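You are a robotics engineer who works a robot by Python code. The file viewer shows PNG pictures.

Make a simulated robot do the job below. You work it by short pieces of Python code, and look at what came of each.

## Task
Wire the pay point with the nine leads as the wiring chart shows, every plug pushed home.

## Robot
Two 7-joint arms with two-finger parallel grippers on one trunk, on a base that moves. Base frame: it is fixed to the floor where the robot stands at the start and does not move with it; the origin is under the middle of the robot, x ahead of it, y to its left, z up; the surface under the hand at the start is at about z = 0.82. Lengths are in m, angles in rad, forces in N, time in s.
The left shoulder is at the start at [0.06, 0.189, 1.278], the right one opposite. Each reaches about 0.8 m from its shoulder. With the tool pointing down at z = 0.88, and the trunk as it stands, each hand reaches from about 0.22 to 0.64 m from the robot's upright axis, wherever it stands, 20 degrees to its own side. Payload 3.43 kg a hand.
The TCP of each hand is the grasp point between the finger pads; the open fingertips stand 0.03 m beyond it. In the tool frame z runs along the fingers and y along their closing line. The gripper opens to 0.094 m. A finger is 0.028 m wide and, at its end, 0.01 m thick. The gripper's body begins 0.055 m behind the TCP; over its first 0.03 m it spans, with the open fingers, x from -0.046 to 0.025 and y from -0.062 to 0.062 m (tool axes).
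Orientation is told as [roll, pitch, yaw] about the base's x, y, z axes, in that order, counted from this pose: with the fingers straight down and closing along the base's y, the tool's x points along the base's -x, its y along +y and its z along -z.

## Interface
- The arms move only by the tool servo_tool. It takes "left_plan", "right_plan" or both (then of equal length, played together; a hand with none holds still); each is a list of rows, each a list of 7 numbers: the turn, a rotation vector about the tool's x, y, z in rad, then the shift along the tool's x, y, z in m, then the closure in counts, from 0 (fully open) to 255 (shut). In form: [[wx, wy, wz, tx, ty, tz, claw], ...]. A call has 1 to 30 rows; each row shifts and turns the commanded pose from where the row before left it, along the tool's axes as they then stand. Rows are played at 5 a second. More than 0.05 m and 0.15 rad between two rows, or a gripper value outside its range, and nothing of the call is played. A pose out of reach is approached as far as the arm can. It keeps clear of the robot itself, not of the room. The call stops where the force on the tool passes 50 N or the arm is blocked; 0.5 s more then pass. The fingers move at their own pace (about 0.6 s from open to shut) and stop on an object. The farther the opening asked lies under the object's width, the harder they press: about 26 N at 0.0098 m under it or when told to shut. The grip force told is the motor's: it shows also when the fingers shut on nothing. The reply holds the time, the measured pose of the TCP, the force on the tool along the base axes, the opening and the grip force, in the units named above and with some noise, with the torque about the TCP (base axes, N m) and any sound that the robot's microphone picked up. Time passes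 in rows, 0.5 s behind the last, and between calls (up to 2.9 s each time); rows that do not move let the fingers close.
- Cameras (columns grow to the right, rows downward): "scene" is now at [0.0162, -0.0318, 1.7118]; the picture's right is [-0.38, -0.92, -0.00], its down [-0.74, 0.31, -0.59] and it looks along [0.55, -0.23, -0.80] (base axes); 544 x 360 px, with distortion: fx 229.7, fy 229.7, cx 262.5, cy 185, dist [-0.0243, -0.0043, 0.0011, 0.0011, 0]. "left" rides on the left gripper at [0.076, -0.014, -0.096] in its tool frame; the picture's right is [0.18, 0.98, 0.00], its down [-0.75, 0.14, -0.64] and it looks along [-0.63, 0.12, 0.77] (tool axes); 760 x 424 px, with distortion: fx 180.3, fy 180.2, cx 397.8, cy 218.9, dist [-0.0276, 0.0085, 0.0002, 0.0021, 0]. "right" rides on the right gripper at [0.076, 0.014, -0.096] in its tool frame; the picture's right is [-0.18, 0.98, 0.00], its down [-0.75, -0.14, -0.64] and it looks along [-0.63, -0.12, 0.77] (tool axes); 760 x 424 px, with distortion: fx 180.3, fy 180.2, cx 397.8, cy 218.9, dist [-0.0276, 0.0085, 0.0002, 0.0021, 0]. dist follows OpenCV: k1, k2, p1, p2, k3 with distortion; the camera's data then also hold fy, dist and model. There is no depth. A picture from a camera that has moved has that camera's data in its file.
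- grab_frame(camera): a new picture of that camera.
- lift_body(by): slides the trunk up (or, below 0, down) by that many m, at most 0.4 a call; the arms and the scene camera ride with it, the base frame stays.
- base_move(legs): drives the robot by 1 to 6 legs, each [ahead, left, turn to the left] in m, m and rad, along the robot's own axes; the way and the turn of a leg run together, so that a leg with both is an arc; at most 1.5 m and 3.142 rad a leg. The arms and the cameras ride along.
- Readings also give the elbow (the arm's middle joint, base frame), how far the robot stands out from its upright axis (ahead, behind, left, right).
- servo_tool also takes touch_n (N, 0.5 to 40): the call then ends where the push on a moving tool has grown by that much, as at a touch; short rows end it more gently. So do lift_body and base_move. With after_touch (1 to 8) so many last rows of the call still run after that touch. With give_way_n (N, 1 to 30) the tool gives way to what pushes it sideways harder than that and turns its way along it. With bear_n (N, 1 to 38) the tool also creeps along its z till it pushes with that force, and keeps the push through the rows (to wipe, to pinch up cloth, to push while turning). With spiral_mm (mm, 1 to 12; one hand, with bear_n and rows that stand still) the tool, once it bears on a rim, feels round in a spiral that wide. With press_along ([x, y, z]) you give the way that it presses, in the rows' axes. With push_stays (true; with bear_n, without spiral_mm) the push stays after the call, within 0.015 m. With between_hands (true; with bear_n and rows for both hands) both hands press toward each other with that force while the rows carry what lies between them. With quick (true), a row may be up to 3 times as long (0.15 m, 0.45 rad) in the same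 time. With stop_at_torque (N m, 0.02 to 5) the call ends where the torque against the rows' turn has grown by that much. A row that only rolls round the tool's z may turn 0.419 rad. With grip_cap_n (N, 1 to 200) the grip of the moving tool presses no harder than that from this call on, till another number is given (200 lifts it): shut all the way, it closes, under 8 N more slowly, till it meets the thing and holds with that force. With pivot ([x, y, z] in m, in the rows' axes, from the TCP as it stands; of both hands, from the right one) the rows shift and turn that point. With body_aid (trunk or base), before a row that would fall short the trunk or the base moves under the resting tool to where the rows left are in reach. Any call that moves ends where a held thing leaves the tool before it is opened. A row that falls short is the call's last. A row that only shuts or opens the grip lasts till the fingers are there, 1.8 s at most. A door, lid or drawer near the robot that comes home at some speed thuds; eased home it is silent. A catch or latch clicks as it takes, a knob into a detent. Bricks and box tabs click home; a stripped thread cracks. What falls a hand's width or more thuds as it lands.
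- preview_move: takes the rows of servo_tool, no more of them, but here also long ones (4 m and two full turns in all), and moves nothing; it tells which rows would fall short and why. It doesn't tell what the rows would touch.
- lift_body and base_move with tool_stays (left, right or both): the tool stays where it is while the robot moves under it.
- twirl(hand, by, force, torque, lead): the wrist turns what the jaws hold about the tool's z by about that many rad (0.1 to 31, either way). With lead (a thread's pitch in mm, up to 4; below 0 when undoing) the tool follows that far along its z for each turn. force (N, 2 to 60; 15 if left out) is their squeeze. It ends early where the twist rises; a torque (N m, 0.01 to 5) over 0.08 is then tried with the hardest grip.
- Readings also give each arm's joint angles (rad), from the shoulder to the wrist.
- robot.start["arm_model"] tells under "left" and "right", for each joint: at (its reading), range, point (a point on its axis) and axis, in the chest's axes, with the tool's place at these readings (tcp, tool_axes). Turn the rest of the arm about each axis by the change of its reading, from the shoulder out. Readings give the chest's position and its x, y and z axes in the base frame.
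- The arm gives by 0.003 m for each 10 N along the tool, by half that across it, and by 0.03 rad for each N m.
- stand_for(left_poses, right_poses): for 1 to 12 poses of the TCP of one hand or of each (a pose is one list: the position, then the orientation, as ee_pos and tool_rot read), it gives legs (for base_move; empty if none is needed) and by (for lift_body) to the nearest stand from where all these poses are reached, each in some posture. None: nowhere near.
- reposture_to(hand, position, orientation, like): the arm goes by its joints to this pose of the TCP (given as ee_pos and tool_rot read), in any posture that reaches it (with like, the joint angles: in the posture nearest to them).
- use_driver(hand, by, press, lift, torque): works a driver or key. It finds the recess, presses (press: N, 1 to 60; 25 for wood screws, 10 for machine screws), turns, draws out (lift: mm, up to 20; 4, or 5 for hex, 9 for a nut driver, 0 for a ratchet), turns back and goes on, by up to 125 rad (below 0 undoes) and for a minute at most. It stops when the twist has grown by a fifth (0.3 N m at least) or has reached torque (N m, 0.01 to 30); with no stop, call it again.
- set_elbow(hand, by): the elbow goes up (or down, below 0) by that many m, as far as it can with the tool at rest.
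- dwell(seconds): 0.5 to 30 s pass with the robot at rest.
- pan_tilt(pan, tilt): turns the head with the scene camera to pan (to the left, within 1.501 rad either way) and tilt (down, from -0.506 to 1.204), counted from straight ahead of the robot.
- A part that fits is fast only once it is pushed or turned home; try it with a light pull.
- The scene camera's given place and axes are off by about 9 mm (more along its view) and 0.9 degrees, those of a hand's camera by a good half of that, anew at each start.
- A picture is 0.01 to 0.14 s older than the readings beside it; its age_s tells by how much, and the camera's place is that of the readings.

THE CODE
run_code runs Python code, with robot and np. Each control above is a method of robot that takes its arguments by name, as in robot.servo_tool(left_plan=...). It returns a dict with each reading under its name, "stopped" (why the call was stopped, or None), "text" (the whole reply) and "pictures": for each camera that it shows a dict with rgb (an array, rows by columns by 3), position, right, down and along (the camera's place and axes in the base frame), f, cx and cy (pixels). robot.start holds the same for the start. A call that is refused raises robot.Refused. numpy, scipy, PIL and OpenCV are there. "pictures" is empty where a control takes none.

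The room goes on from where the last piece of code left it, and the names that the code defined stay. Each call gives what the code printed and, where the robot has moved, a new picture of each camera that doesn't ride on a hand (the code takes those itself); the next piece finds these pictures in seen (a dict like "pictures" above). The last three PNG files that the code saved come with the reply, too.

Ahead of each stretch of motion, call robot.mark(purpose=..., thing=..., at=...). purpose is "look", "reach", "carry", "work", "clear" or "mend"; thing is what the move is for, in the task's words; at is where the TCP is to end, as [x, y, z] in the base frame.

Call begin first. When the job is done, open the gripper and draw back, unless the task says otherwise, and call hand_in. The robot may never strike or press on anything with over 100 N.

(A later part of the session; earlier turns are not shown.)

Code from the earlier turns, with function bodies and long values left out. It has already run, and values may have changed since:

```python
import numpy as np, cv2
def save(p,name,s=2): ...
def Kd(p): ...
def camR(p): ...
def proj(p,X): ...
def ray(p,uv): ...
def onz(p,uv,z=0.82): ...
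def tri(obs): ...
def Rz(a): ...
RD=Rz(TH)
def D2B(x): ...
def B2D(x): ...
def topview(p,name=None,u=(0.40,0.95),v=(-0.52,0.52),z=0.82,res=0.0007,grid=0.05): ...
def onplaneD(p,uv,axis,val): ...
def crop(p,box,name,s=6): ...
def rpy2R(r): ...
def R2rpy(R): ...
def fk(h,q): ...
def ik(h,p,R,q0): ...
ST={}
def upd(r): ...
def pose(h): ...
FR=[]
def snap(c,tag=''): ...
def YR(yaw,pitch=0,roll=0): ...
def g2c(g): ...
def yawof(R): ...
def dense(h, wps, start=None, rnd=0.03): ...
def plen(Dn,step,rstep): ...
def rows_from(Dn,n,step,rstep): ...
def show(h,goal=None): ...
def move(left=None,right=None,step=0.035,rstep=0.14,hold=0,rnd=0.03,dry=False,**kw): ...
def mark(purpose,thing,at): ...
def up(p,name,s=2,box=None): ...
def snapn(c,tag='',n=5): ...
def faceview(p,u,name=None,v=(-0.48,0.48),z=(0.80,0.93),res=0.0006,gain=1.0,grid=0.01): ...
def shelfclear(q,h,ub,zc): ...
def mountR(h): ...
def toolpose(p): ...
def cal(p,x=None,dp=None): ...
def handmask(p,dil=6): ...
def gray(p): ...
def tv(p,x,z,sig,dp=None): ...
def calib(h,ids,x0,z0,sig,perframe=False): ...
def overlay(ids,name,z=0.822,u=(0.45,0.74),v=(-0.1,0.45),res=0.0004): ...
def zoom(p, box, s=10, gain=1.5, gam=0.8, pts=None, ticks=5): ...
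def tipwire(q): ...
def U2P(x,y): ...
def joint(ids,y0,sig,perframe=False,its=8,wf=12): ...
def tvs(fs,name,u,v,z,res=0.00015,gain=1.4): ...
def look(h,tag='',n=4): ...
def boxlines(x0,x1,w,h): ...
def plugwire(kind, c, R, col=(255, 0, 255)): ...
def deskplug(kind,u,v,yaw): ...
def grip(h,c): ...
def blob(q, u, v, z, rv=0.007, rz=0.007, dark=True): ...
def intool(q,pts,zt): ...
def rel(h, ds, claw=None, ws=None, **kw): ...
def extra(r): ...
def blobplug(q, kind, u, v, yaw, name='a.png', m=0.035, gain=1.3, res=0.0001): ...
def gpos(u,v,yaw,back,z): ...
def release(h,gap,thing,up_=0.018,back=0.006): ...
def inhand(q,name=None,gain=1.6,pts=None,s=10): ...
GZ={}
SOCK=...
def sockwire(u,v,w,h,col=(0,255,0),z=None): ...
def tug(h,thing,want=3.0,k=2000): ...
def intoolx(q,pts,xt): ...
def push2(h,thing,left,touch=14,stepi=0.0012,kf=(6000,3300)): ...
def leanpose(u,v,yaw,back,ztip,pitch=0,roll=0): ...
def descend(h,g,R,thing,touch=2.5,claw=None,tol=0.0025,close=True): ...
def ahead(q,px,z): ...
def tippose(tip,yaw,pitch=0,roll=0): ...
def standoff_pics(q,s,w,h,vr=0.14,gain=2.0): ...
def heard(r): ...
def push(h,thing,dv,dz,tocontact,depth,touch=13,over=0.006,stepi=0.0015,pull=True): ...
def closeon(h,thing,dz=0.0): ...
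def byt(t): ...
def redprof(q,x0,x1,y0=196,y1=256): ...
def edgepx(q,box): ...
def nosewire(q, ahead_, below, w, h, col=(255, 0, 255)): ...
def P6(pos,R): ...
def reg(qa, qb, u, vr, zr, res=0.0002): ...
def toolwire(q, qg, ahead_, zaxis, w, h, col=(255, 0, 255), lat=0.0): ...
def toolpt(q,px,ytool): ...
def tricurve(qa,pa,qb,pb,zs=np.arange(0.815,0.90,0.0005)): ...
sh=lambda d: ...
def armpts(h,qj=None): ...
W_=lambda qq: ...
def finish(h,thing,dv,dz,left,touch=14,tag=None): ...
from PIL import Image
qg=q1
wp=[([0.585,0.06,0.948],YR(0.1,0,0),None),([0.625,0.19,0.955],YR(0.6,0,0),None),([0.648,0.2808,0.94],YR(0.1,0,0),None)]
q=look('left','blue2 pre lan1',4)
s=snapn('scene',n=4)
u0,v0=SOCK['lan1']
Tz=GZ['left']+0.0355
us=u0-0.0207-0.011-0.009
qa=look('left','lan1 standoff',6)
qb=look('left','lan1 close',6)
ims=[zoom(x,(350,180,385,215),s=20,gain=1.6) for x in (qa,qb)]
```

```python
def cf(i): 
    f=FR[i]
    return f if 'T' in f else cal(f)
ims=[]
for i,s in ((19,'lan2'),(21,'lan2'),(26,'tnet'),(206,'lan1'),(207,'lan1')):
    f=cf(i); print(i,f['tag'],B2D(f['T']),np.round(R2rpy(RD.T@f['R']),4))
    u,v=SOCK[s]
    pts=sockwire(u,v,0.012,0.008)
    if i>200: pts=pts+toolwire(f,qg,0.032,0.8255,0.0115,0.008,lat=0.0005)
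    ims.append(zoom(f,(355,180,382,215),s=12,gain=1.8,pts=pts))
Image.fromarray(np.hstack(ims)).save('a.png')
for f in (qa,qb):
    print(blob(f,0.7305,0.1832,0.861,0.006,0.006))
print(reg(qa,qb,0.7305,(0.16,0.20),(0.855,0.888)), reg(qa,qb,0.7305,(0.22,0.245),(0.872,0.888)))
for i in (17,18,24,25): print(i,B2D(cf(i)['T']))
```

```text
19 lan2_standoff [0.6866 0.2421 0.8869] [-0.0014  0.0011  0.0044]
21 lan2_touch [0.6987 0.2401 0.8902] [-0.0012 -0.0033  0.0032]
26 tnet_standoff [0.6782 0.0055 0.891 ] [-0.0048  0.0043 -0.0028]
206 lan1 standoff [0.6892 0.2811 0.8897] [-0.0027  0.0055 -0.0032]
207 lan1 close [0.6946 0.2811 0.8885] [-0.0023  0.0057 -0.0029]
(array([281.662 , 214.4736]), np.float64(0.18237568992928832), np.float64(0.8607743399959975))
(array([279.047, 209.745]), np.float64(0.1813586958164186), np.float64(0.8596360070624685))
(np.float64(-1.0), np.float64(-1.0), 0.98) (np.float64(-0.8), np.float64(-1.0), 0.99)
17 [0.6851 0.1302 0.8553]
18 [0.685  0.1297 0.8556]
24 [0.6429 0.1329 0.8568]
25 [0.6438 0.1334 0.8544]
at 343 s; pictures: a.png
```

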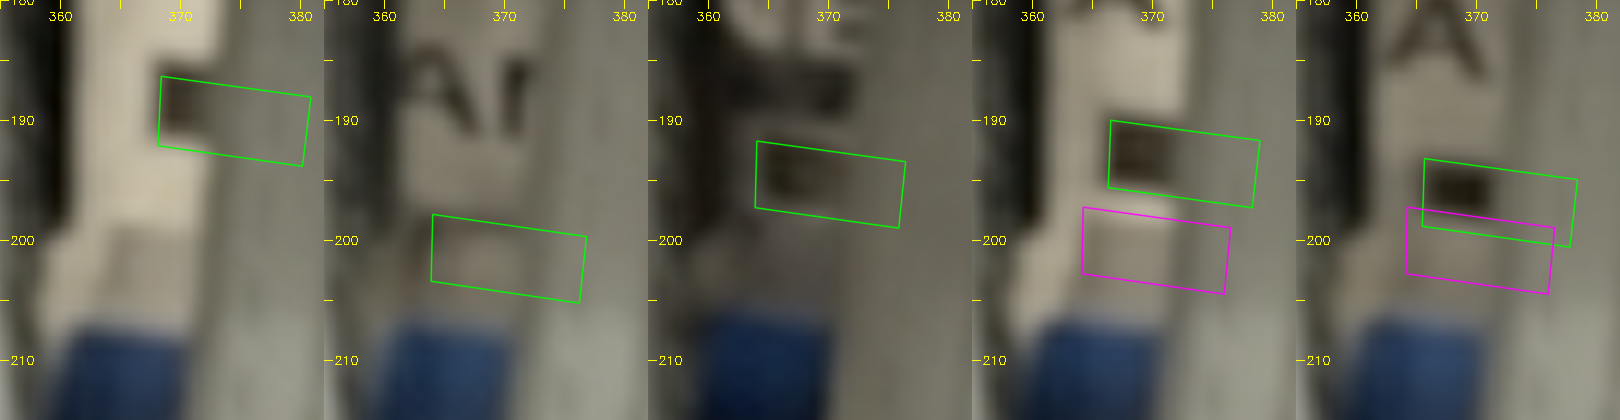

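```python
q=finish('left','blue plug in ROUTER LAN 1',-0.0006,0.0015,0.0148)
Image.fromarray(np.hstack([inhand(qb,gain=2),inhand(q,gain=2)])).save('a.png')
up(q,'b.png')
```

```text
>> stopped in row 17 (left hand): the force on the tool changed by as much as was asked; the commanded pose now lies on the row's line, as far along as the tool got | heard: snap | stopped in row 17 (left hand): the force on the tool changed by as much as was asked; the commanded pose now lies on the row's line, as far along as the tool got
left: p=[0.7125 0.2804 0.8899] rpy=[-0.004  0.02  -0.002] F=[-4.4  1.3 -0.2] M=[0.04 0.11 0.02] gap=0.0141 gf=25.7
went [17.9 -0.7  1.4]
left: p=[0.7116 0.2795 0.8908] rpy=[-0.0031  0.017  -0.0019] F=[-4.4  1.3 -0.2] M=[0.04 0.11 0.02] gap=0.0141 gf=25.7
left: p=[0.712  0.2804 0.8895] rpy=[ 0.     0.002 -0.003] F=[ 2.2  0.2 -1.3] M=[-0.   -0.02 -0.04] gap=0.0141 gf=25.8
left: p=[0.7107 0.2793 0.8898] rpy=[-0.0007  0.0012 -0.0026] F=[ 2.2  0.2 -1.3] M=[-0.   -0.02 -0.04] gap=0.0141 gf=25.8
at 348 s; pictures: scene, a.png, b.png
```

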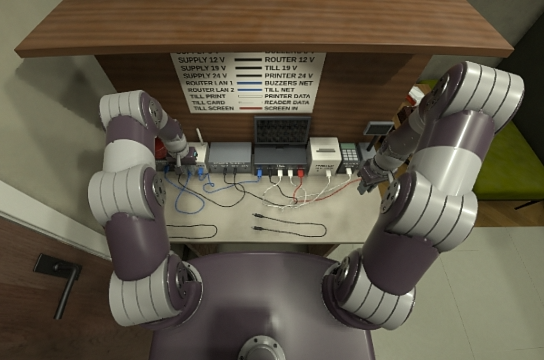

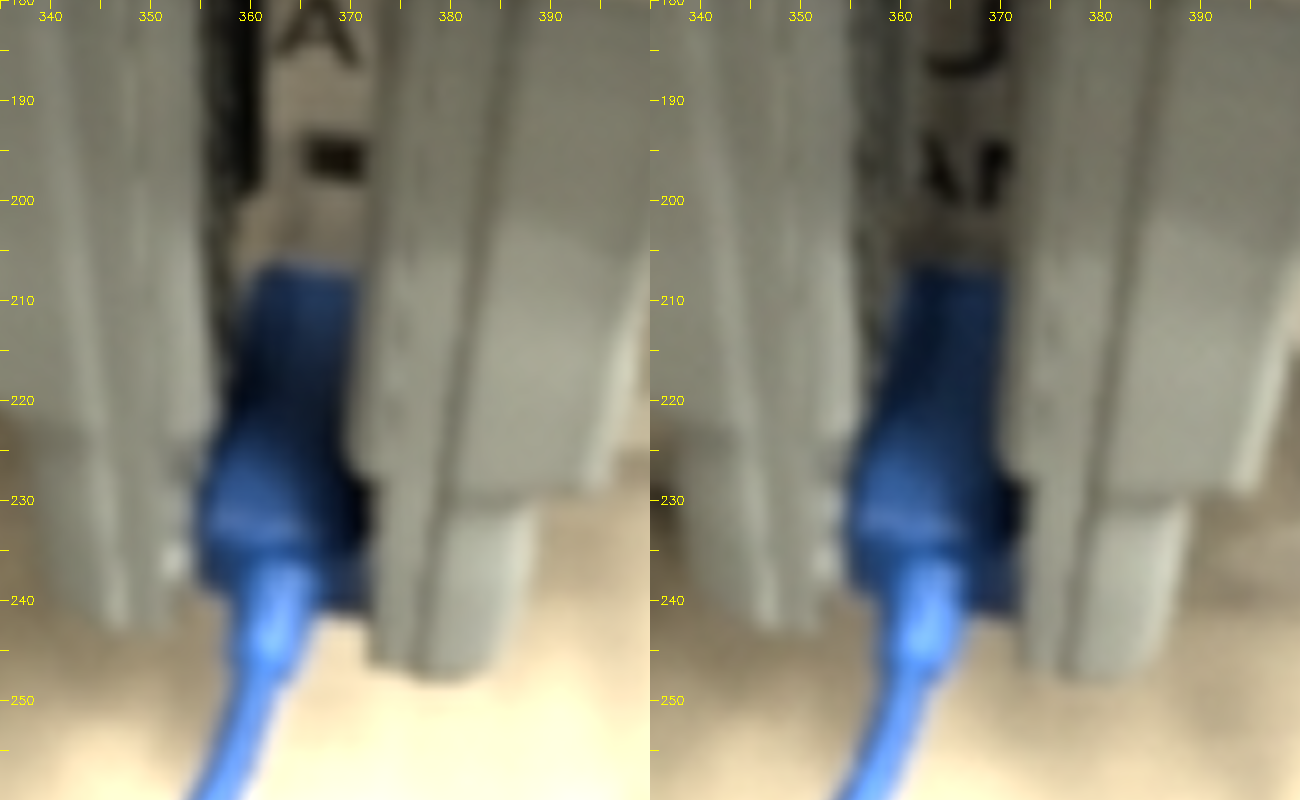

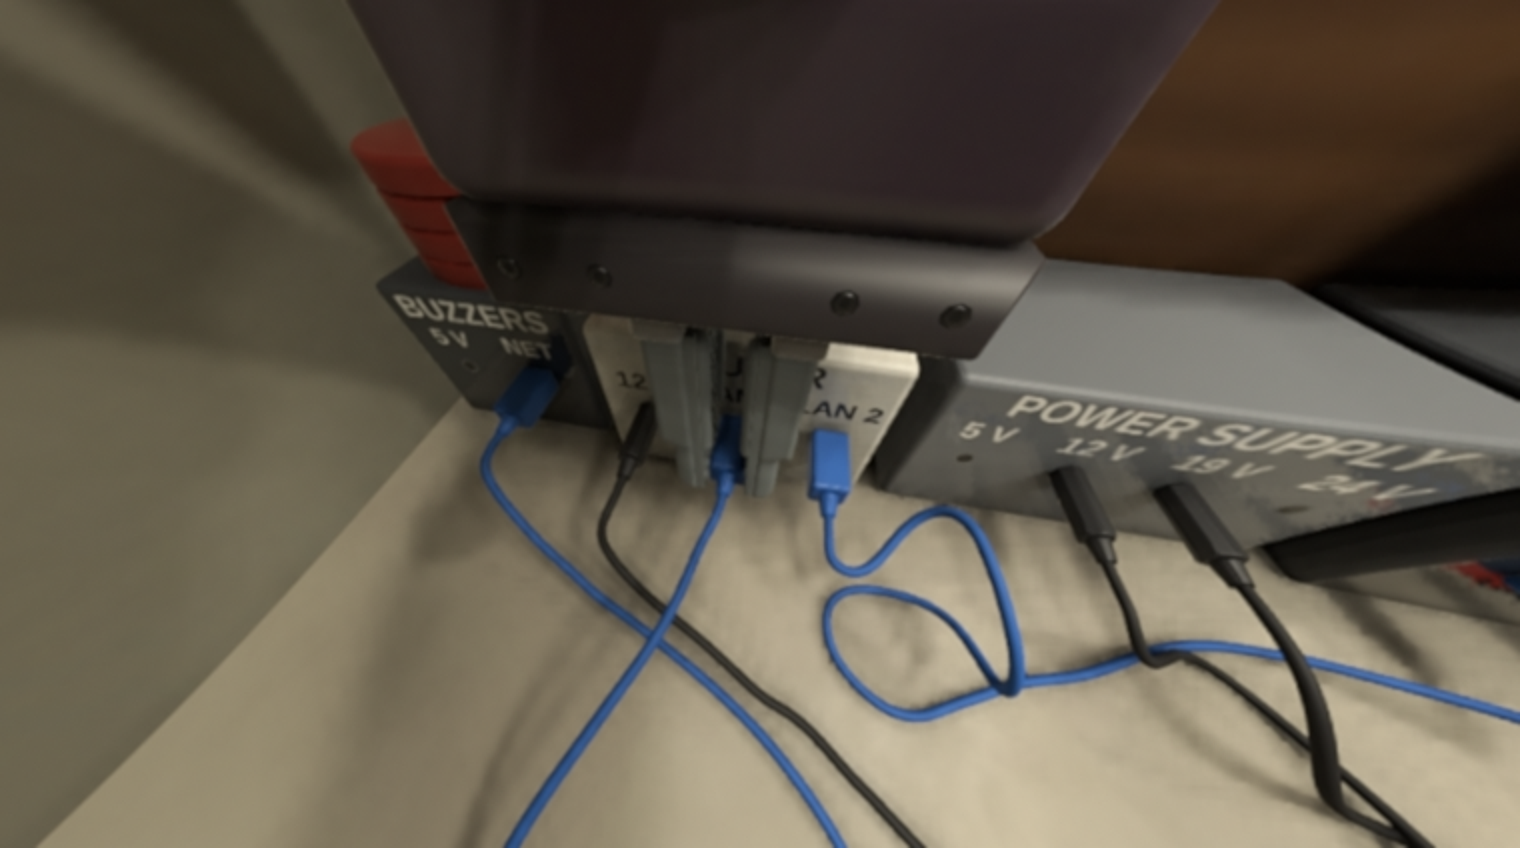

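```python
qd=q
qp=cf(204); 
a=zoom(qp,(390,190,490,310),s=7,gain=1.2,ticks=10); b=zoom(qd,(400,240,530,370),s=6,gain=1.2,ticks=10)
H=max(a.shape[0],b.shape[0]); pad=lambda x:np.vstack([x,np.zeros((H-x.shape[0],x.shape[1],3),np.uint8)])
Image.fromarray(np.hstack([pad(a),pad(b)])).save('a.png')
print(ST.get('left_elbow'),[k for k in ST.keys()])
```

```text
[0.5972, 0.0236, 1.3099] ['stopped', 'clock', 'left_ee_pos', 'left_tool_rot', 'left_ft_force', 'left_moment', 'left_finger_gap', 'left_grasp_force', 'left_joint angles', 'left_elbow', 'right_ee_pos', 'right_tool_rot', 'right_ft_force', 'right_moment', 'right_finger_gap', 'right_grasp_force', 'right_joint angles', 'right_elbow', 'trunk travel left (down, up)', 'robot x, y, heading', 'stands out', 'chest position', 'chest axes', 'head pan, tilt', 'arm_model', "left joints allow a turn about the tool's z of", "right joints allow a turn about the tool's z of", 'left_mean force', 'right_mean force', 'stopped in row 10 (left hand)', 'heard', 'stopped in row 11 (left hand)', 'stopped in row 5 (left hand)', 'stopped in row 8 (left hand)', 'stopped in row 6 (left hand)', 'stopped in row 14 (left hand)', 'stopped in row 14 (right hand)', 'stopped in row 16 (left hand)', 'stopped in row 7 (left hand)', 'stopped in row 15 (left hand)', 'stopped in row 7 (right hand)', 'stopped in row 10 (right hand)', 'stopped in row 15 (right hand)', 'stopped in row 13 (left hand)', 'stopped in row 12 (left hand)', 'stopped in row 9 (left hand)', 'stopped in row 17 (left hand)']
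at 348 s; pictures: a.png
```

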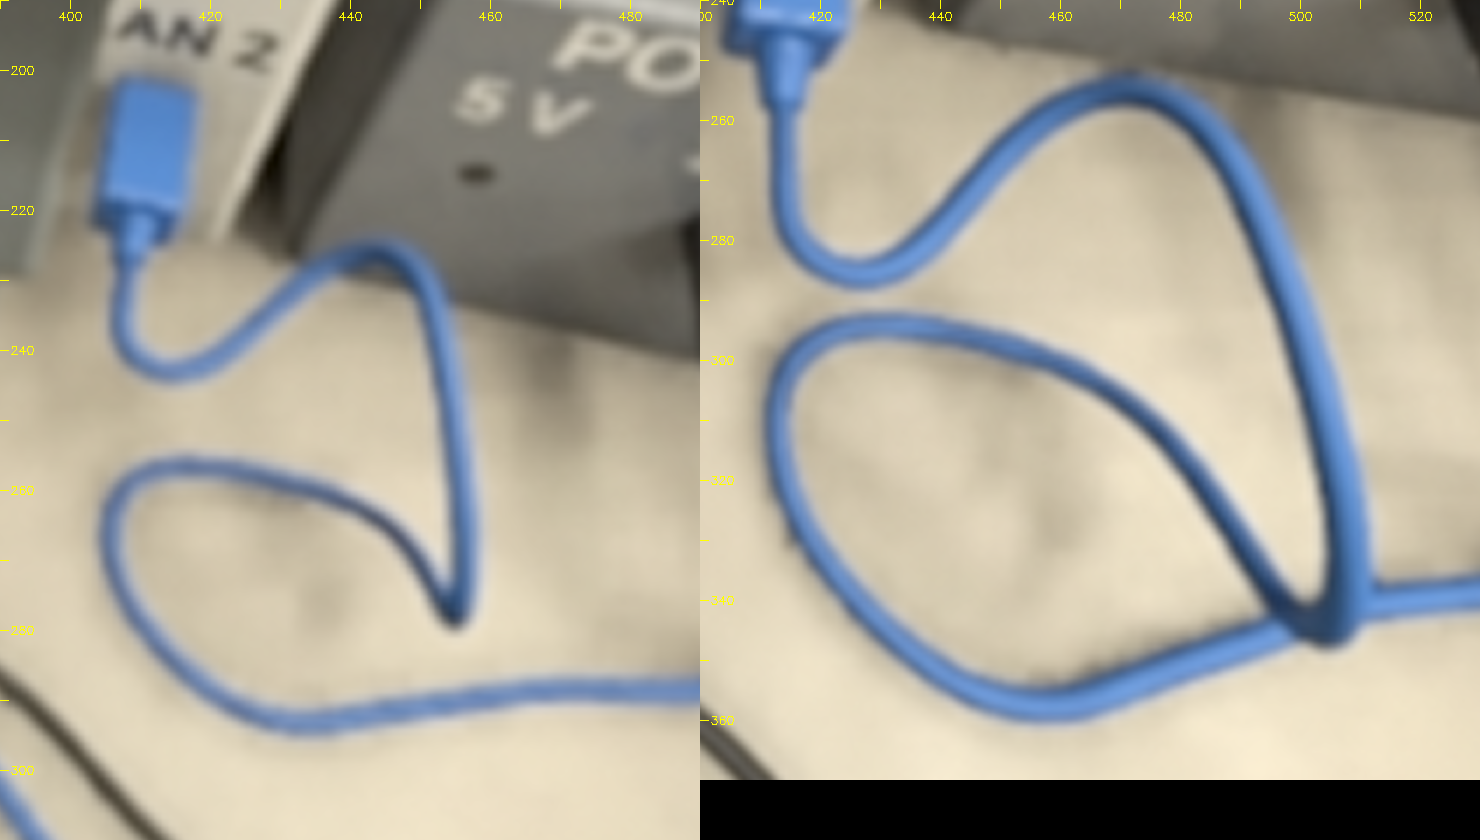

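```python
pa=[(414,275),(426,286),(440,277),(455,260),(471,254),(485,263),(497,288),(505,315),(508,335),(504,345),(488,326),(470,306)]
pb=[(408,228),(407.5,237),(410,242),(415,243.5),(422,240),(430,233),(438,227.5),(444,226),(450,230),(453,240),(455,255),(456,270),(455,278),(452,274),(446,266),(438,261),(425,257.5)]
C=tricurve(qd,pa,qp,pb,zs=np.arange(0.82,0.89,0.0005))
for i in (189,192,195,204):
    f=cf(i); print(i,B2D(f['T']))
ims=[topview(cf(i),u=(0.43,0.58),v=(0.33,0.47),z=0.826,res=0.0003,grid=0.02) for i in (186,189,204)]
Image.fromarray(np.hstack(ims)).save('a.png')
```

```text
(414, 275) [0.6789 0.2398 0.865 ] 0.3
(426, 286) [0.6724 0.2325 0.867 ] 0.06
(440, 277) [0.6795 0.2234 0.868 ] 0.12
(455, 260) [0.6917 0.2135 0.8715] 0.17
(471, 254) [0.7181 0.1816 0.836 ] 0.03
(485, 263) [0.6837 0.2048 0.8895] 0.04
(497, 288) [0.6718 0.1994 0.886 ] 0.14
(505, 315) [0.6598 0.1968 0.8825] 0.15
(508, 335) [0.652  0.1941 0.8765] 0.09
(504, 345) [0.6489 0.1902 0.865 ] 0.11
(488, 326) [0.6617 0.1822 0.8395] 0.04
(470, 306) [0.6744 0.1892 0.833 ] 0.1
189 [0.3218 0.3459 0.9865]
192 [0.6975 0.3816 0.8903]
195 [0.7174 0.3793 0.8886]
204 [0.6468 0.2799 0.9388]
at 348 s; pictures: a.png
```

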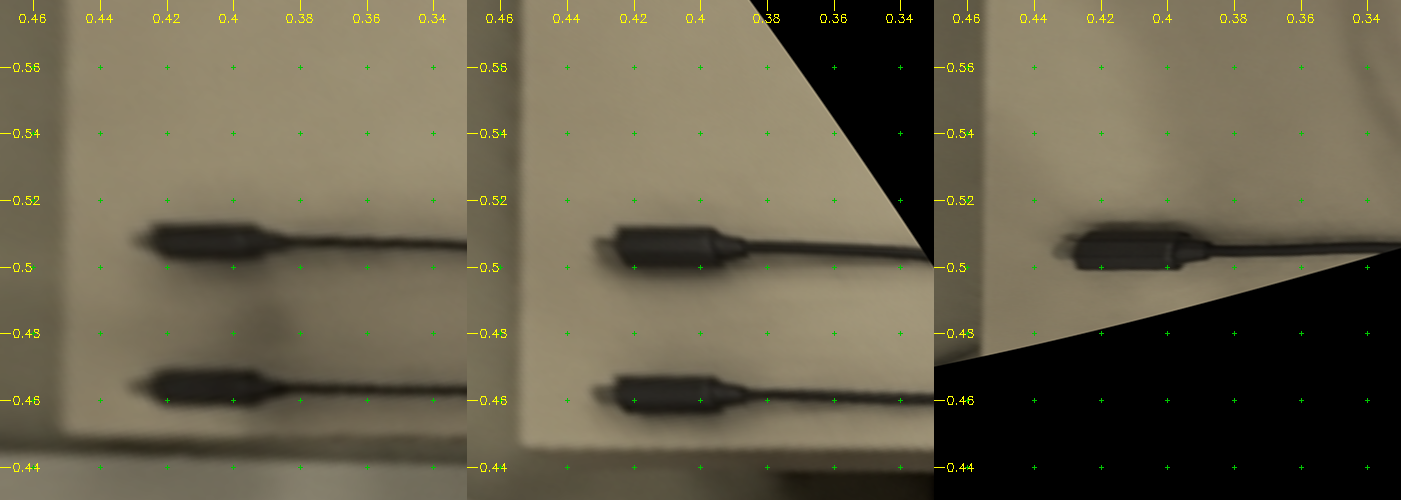

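```python
w0=release('left',0.022,'blue plug in ROUTER LAN 1',up_=0.02,back=0.006)
mark('reach','black 5 V lead, first plug',[0.5055,0.4045,0.8525])
c18=g2c(0.019)
wp=w0+[([0.675,0.288,0.945],YR(0.1,0,0),None),([0.575,0.35,0.94],YR(0.95,0,0),c18)]
move(left=wp+[([0.5055,0.4045,0.878],YR(1.57,0,0),c18)],step=0.028,dry=True)
r=move(left=wp,step=0.028,rnd=0.02)
print(np.round(armpts('left')[0],3)); print(B2D(np.array(ST['left_elbow'])), ST["left joints allow a turn about the tool's z of"])
q=look('left','blackA approach',4); up(q,'b.png')
blobplug(q,'black',0.5055,0.4105,1.57,name='a.png');
```

```text
15 rows
every row is in reach
left: p=[0.5751 0.3512 0.9415] rpy=[-0.006  0.005  0.948] F=[ 0.   0.  -0.4] M=[ 0.03 -0.01 -0.01] gap=0.0201 gf=0.0 err_mm=[0.1 1.2 1.5]
[[0.26  0.189 1.097]
 [0.26  0.189 1.197]
 [0.335 0.229 1.332]
 [0.469 0.299 1.39 ]
 [0.523 0.327 1.319]
 [0.575 0.354 1.145]
 [0.575 0.354 1.075]]
[0.4685 0.2944 1.3909] [3.491, -2.443]
at 351 s; pictures: scene, b.png, a.png
```

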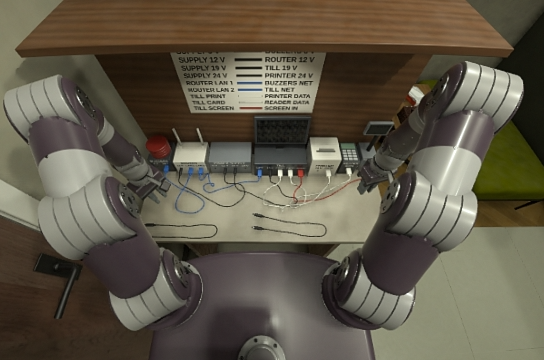

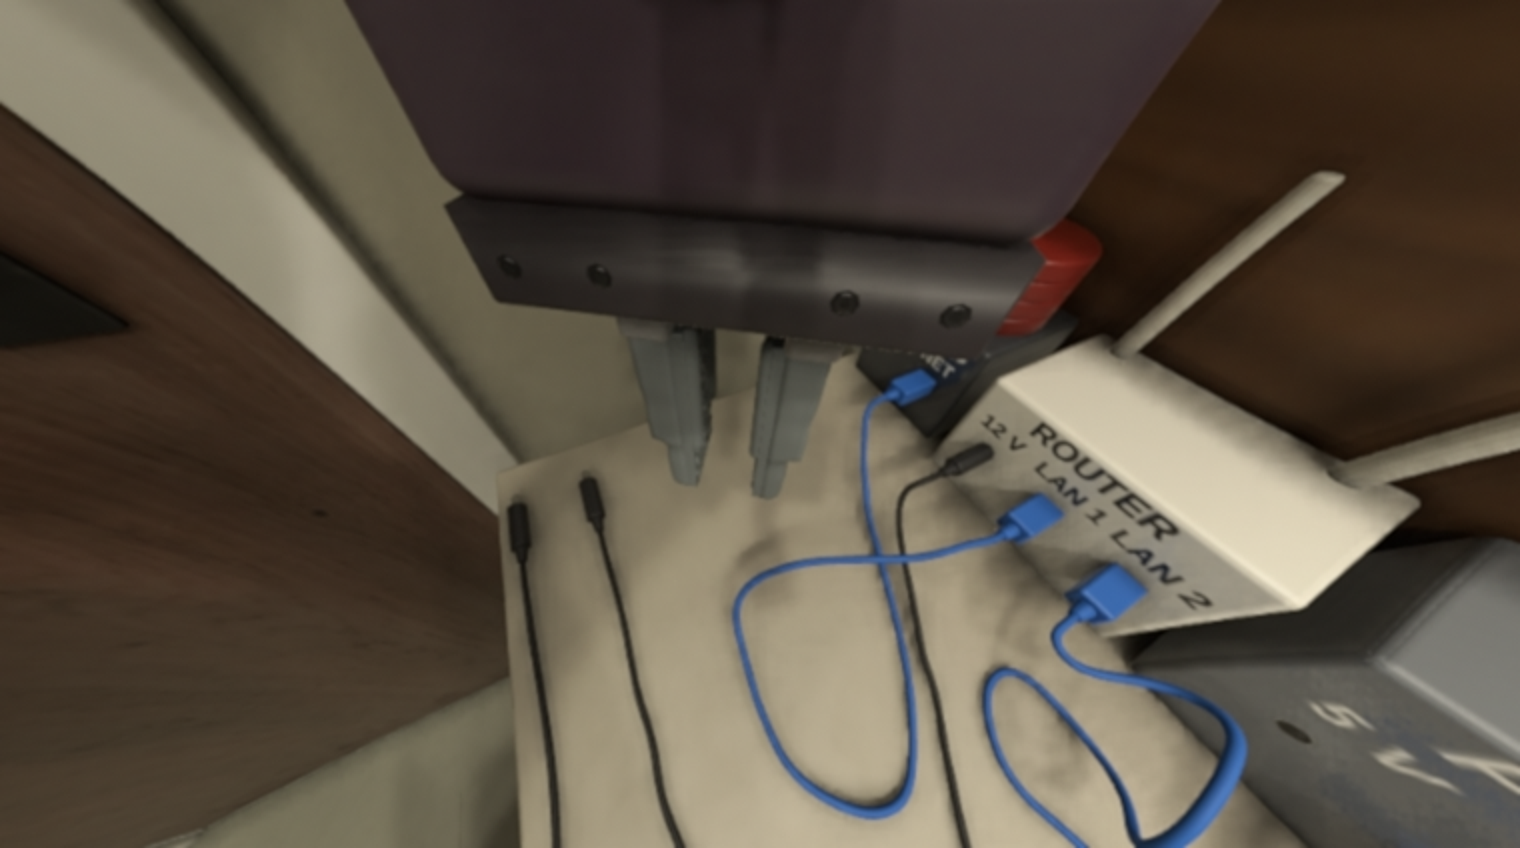

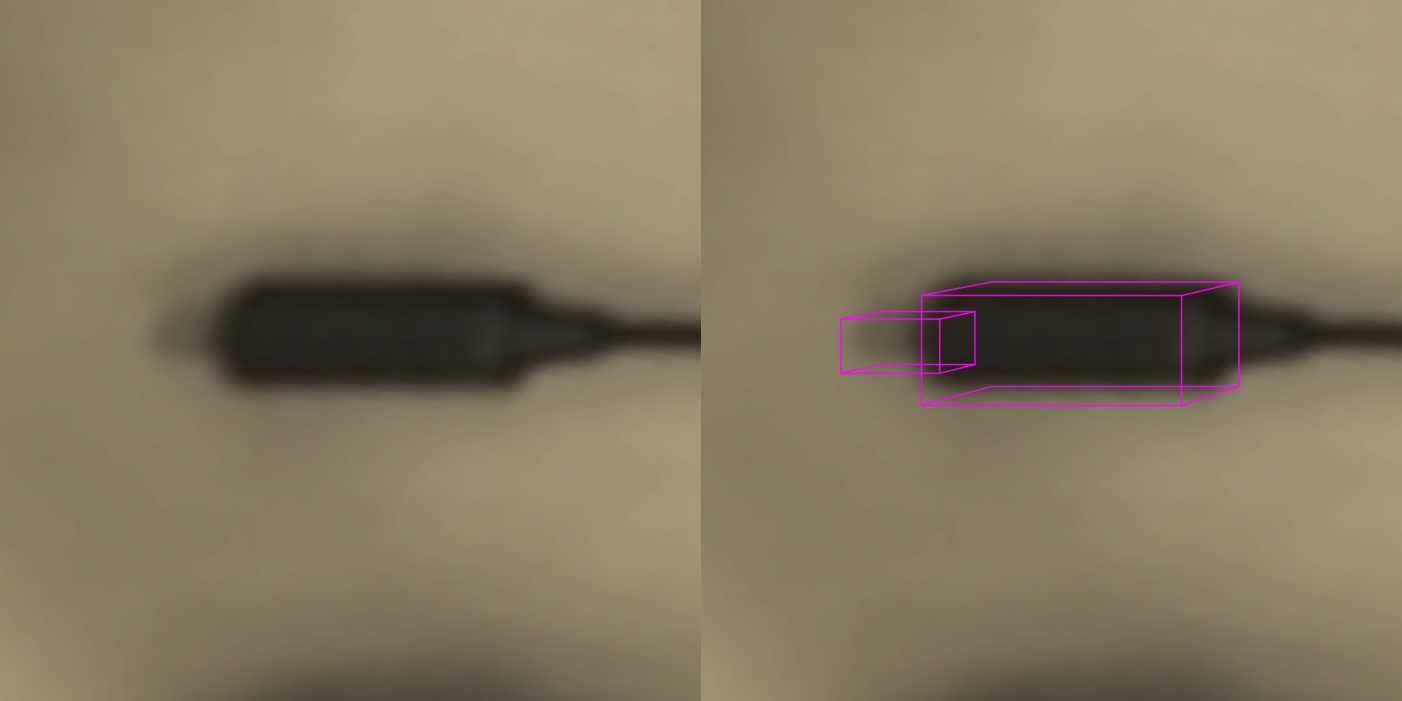

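```python
g=gpos(0.5062,0.4102,1.565,0.006,0.877)
r=move(left=[(g+[0.012,-0.008,0.028],YR(1.45,0,0),c18),(g,YR(1.565,0,0),c18)],step=0.022,rnd=0.02)
print(np.round(armpts('left')[0],3))
q=look('left','blackA far hover',4); up(q,'b.png')
blobplug(q,'black',0.5062,0.4102,1.565,name='a.png');
```

```text
left: p=[0.5059 0.4033 0.8774] rpy=[0.006 0.003 1.564] F=[-1.   0.  -0.4] M=[-0.02 -0.01 -0.01] gap=0.0201 gf=0.1 err_mm=[-0.3 -0.9  0.4]
[[0.26  0.188 1.099]
 [0.26  0.188 1.199]
 [0.335 0.254 1.322]
 [0.457 0.359 1.346]
 [0.491 0.389 1.264]
 [0.508 0.404 1.081]
 [0.507 0.403 1.011]]
at 353 s; pictures: scene, b.png, a.png
```

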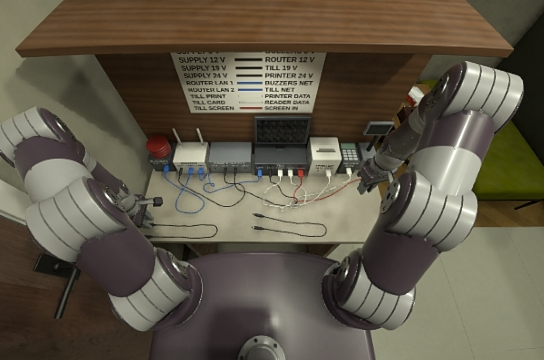

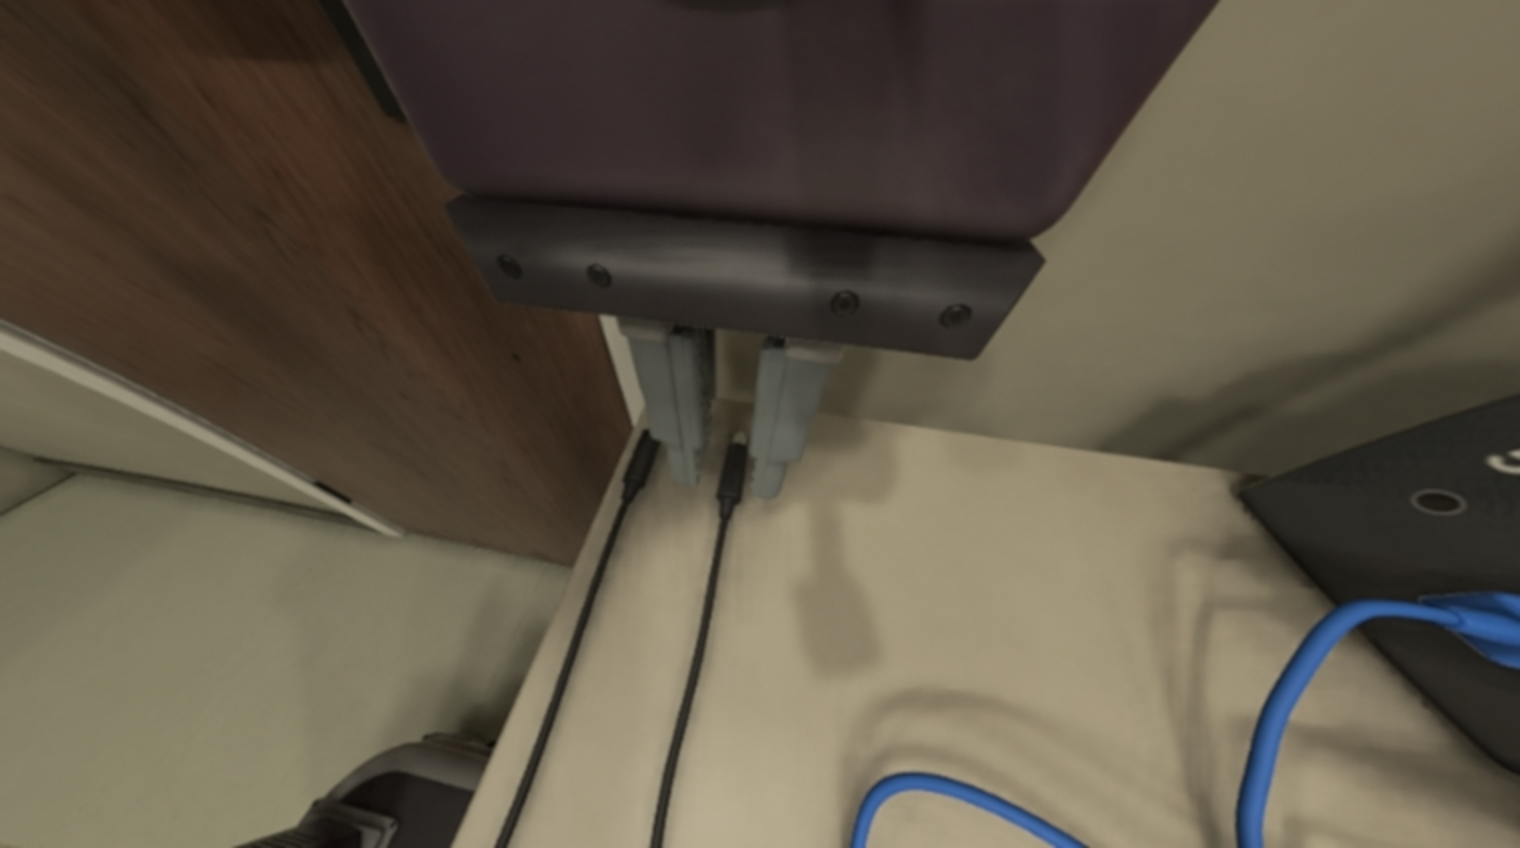

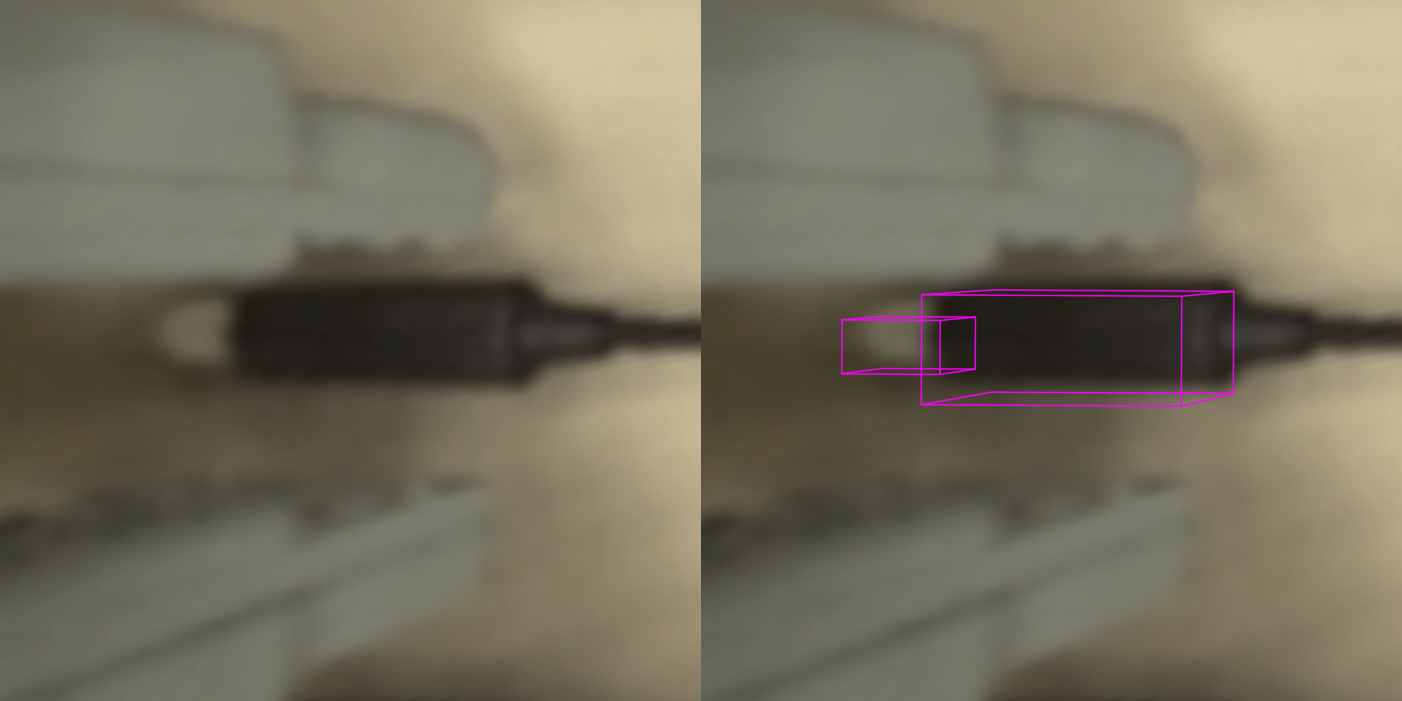

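```python
print(B2D(q['T']))
g=gpos(0.5069,0.4098,1.57,0.006,0.8525)
q0,q1=descend('left',g,YR(1.57,0,0),'black 5 V lead, first plug',touch=2.5)
qg=q1
Image.fromarray(np.hstack([inhand(q0,gain=2),inhand(q1,gain=2)])).save('a.png')
```

```text
[0.5071 0.4025 0.8755]
left: p=[0.5067 0.4027 0.8532] rpy=[-0.003 -0.006  1.573] F=[0.5 0.3 0.1] M=[ 0.03 -0.03 -0.01] gap=0.0201 gf=0.0 err_mm=[-0.2 -1.1  0.7]
left: p=[0.5062 0.4042 0.8541] rpy=[-0.0016 -0.0059  1.5711] F=[0.5 0.3 0.1] M=[ 0.03 -0.03 -0.01] gap=0.0201 gf=0.0
left: p=[0.5066 0.403  0.8533] rpy=[-0.001 -0.006  1.573] F=[-0.7 -0.4 -0.3] M=[-0.01 -0.    0.03] gap=0.0109 gf=26.1
left: p=[0.506  0.4046 0.8542] rpy=[-0.0006 -0.0055  1.5713] F=[-0.7 -0.4 -0.3] M=[-0.01 -0.    0.03] gap=0.0109 gf=26.1
grasp z 0.8537087463512647 goal 0.8525
at 355 s; pictures: scene, a.png
```

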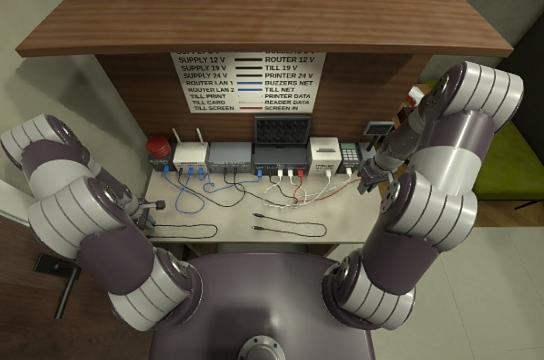

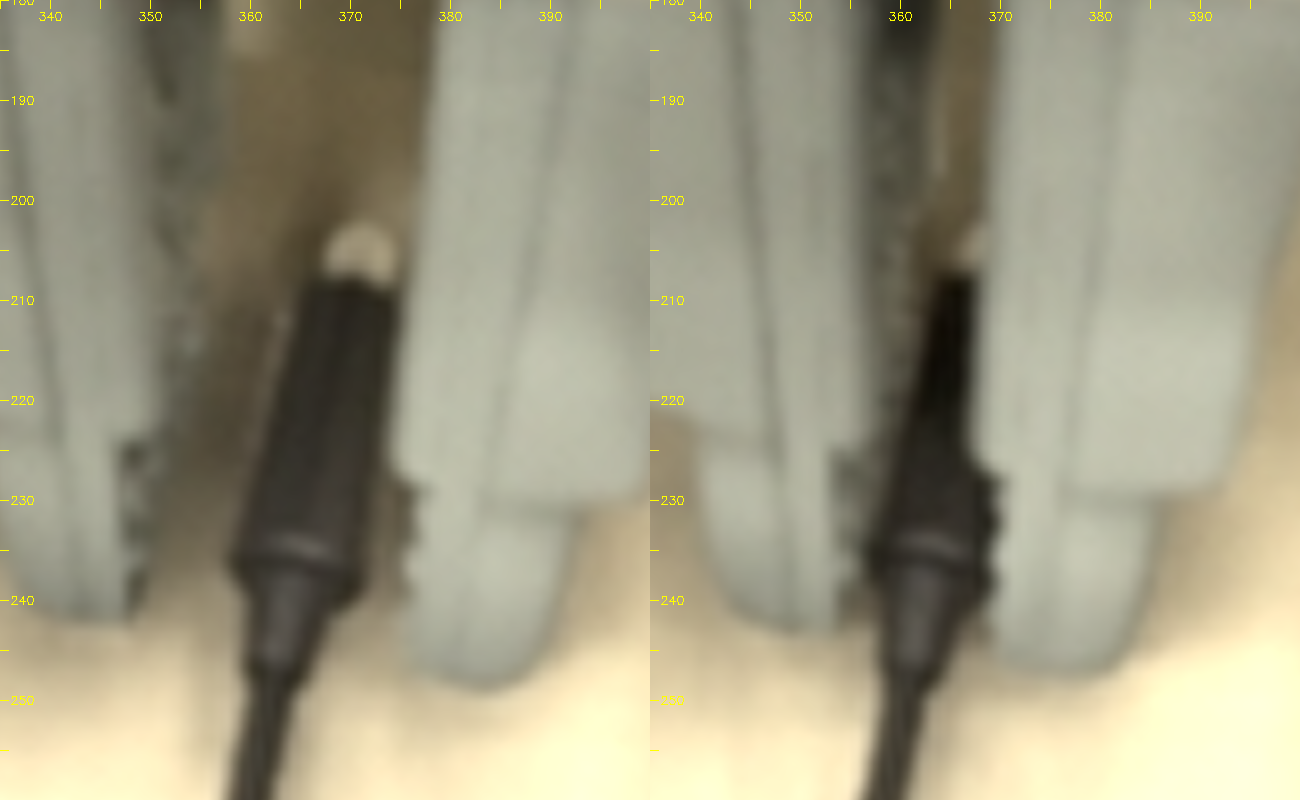

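```python
print(ahead(q1,[(366,207.3)],0.831))
p,R=pose('left'); u0,v0=SOCK['s5']; Tz=GZ['left']+0.0355; us=u0-0.0195-0.010-0.009
mark('carry','black 5 V lead, first plug to SUPPLY 5 V',[us,v0,Tz])
wp=[(p+[0.003,-0.006,0.04],R,None),([0.55,0.372,0.94],YR(1.25,0,0),None),([0.62,0.32,0.955],YR(0.8,0,0),None),([0.665,0.235,0.955],YR(0.3,0,0),None),([0.683,0.174,0.94],YR(0,0,0),None)]
r=move(left=wp,step=0.028,rnd=0.035)
q=look('left','s5 pre',4); up(q,'b.png')
s=snapn('scene',n=4); topview(s,'a.png');
```

```text
[[ 0.0196  0.0024 -0.0232]]
left: p=[0.6824 0.1727 0.9393] rpy=[-0.003  0.     0.006] F=[-0.1  0.1 -0.4] M=[ 0.01 -0.01  0.  ] gap=0.0109 gf=25.8 err_mm=[-0.6 -1.3 -0.7]
at 359 s; pictures: scene, b.png, a.png
```

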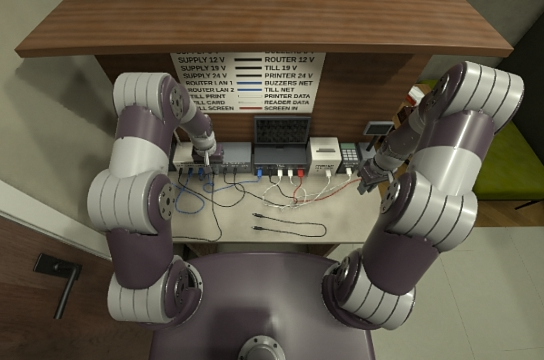

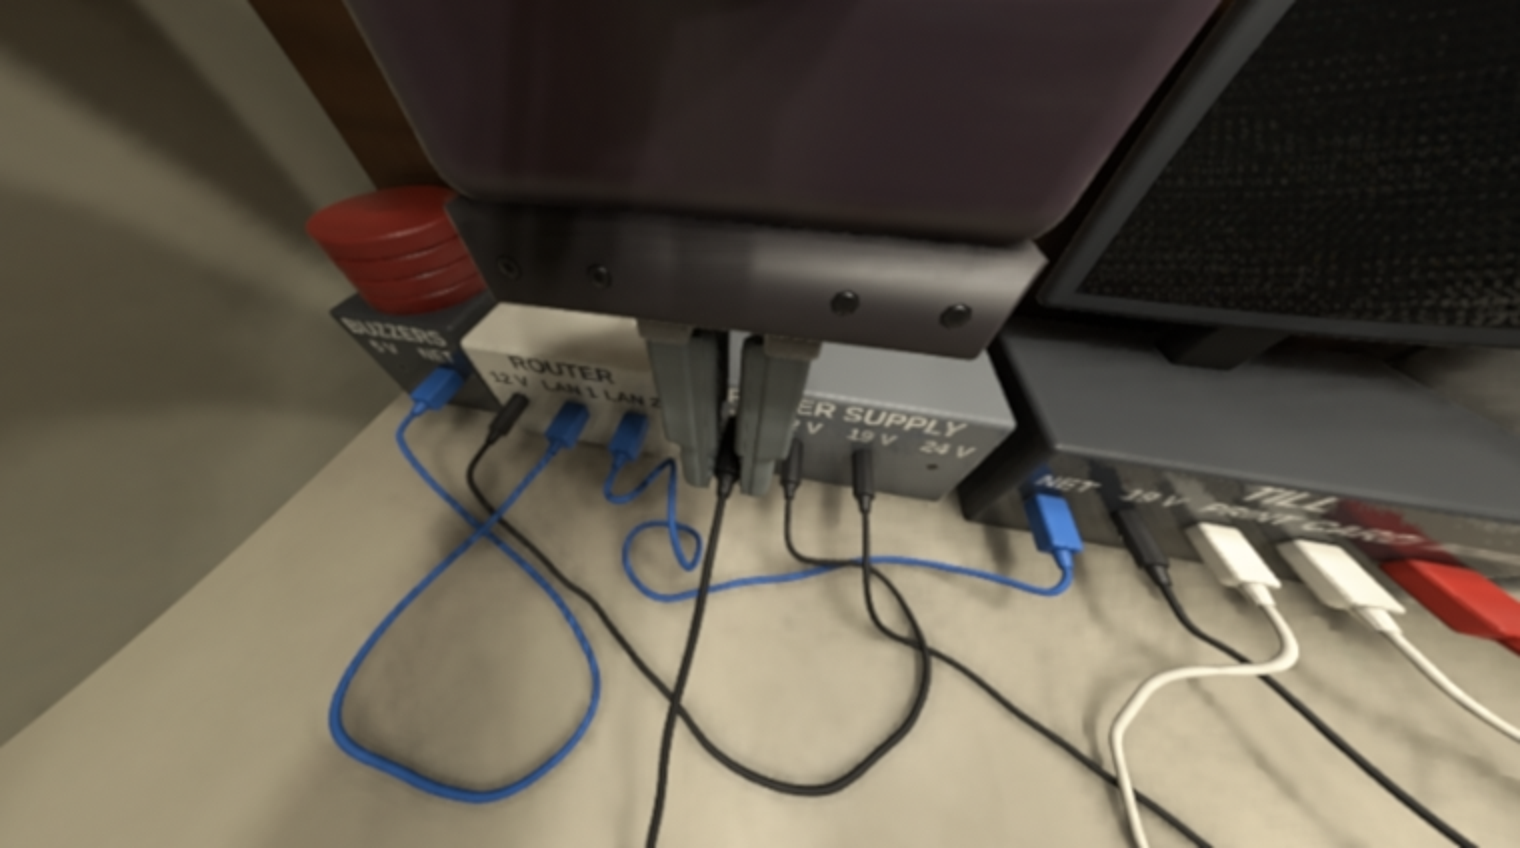

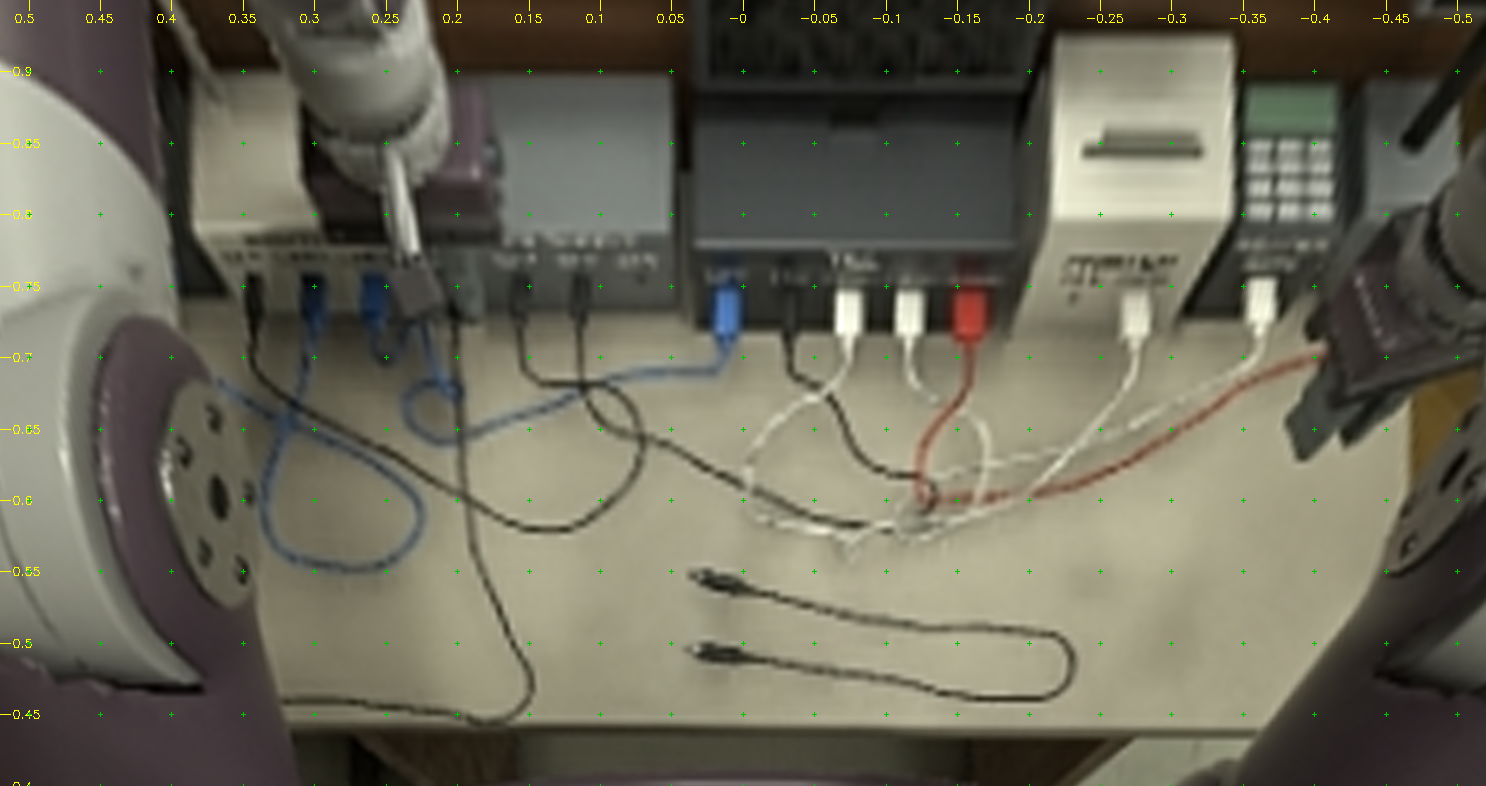

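```python
R0=YR(0,0,0)
r=move(left=[([0.690,0.176,0.915],R0,None),([us,0.178,Tz+0.003],R0,None),([us,v0+0.0003,Tz],R0,None)],step=0.016,rnd=0.008,touch_n=6)
qa=look('left','s5 standoff',6); show('left')
standoff_pics(qa,'s5',0.006,0.006)
```

```text
left: p=[0.6943 0.183  0.8896] rpy=[-0.002  0.001 -0.003] F=[ 0.8 -0.   0.6] M=[ 0.    0.   -0.03] gap=0.0109 gf=26.2 err_mm=[ 2.3 -0.5  0.4]
left: p=[0.6926 0.1833 0.8893] rpy=[-0.0021  0.0025  0.0008] F=[ 0.8 -0.   0.6] M=[ 0.    0.   -0.03] gap=0.0109 gf=26.2
at 361 s; pictures: scene, a.png, b.png, c.png
```

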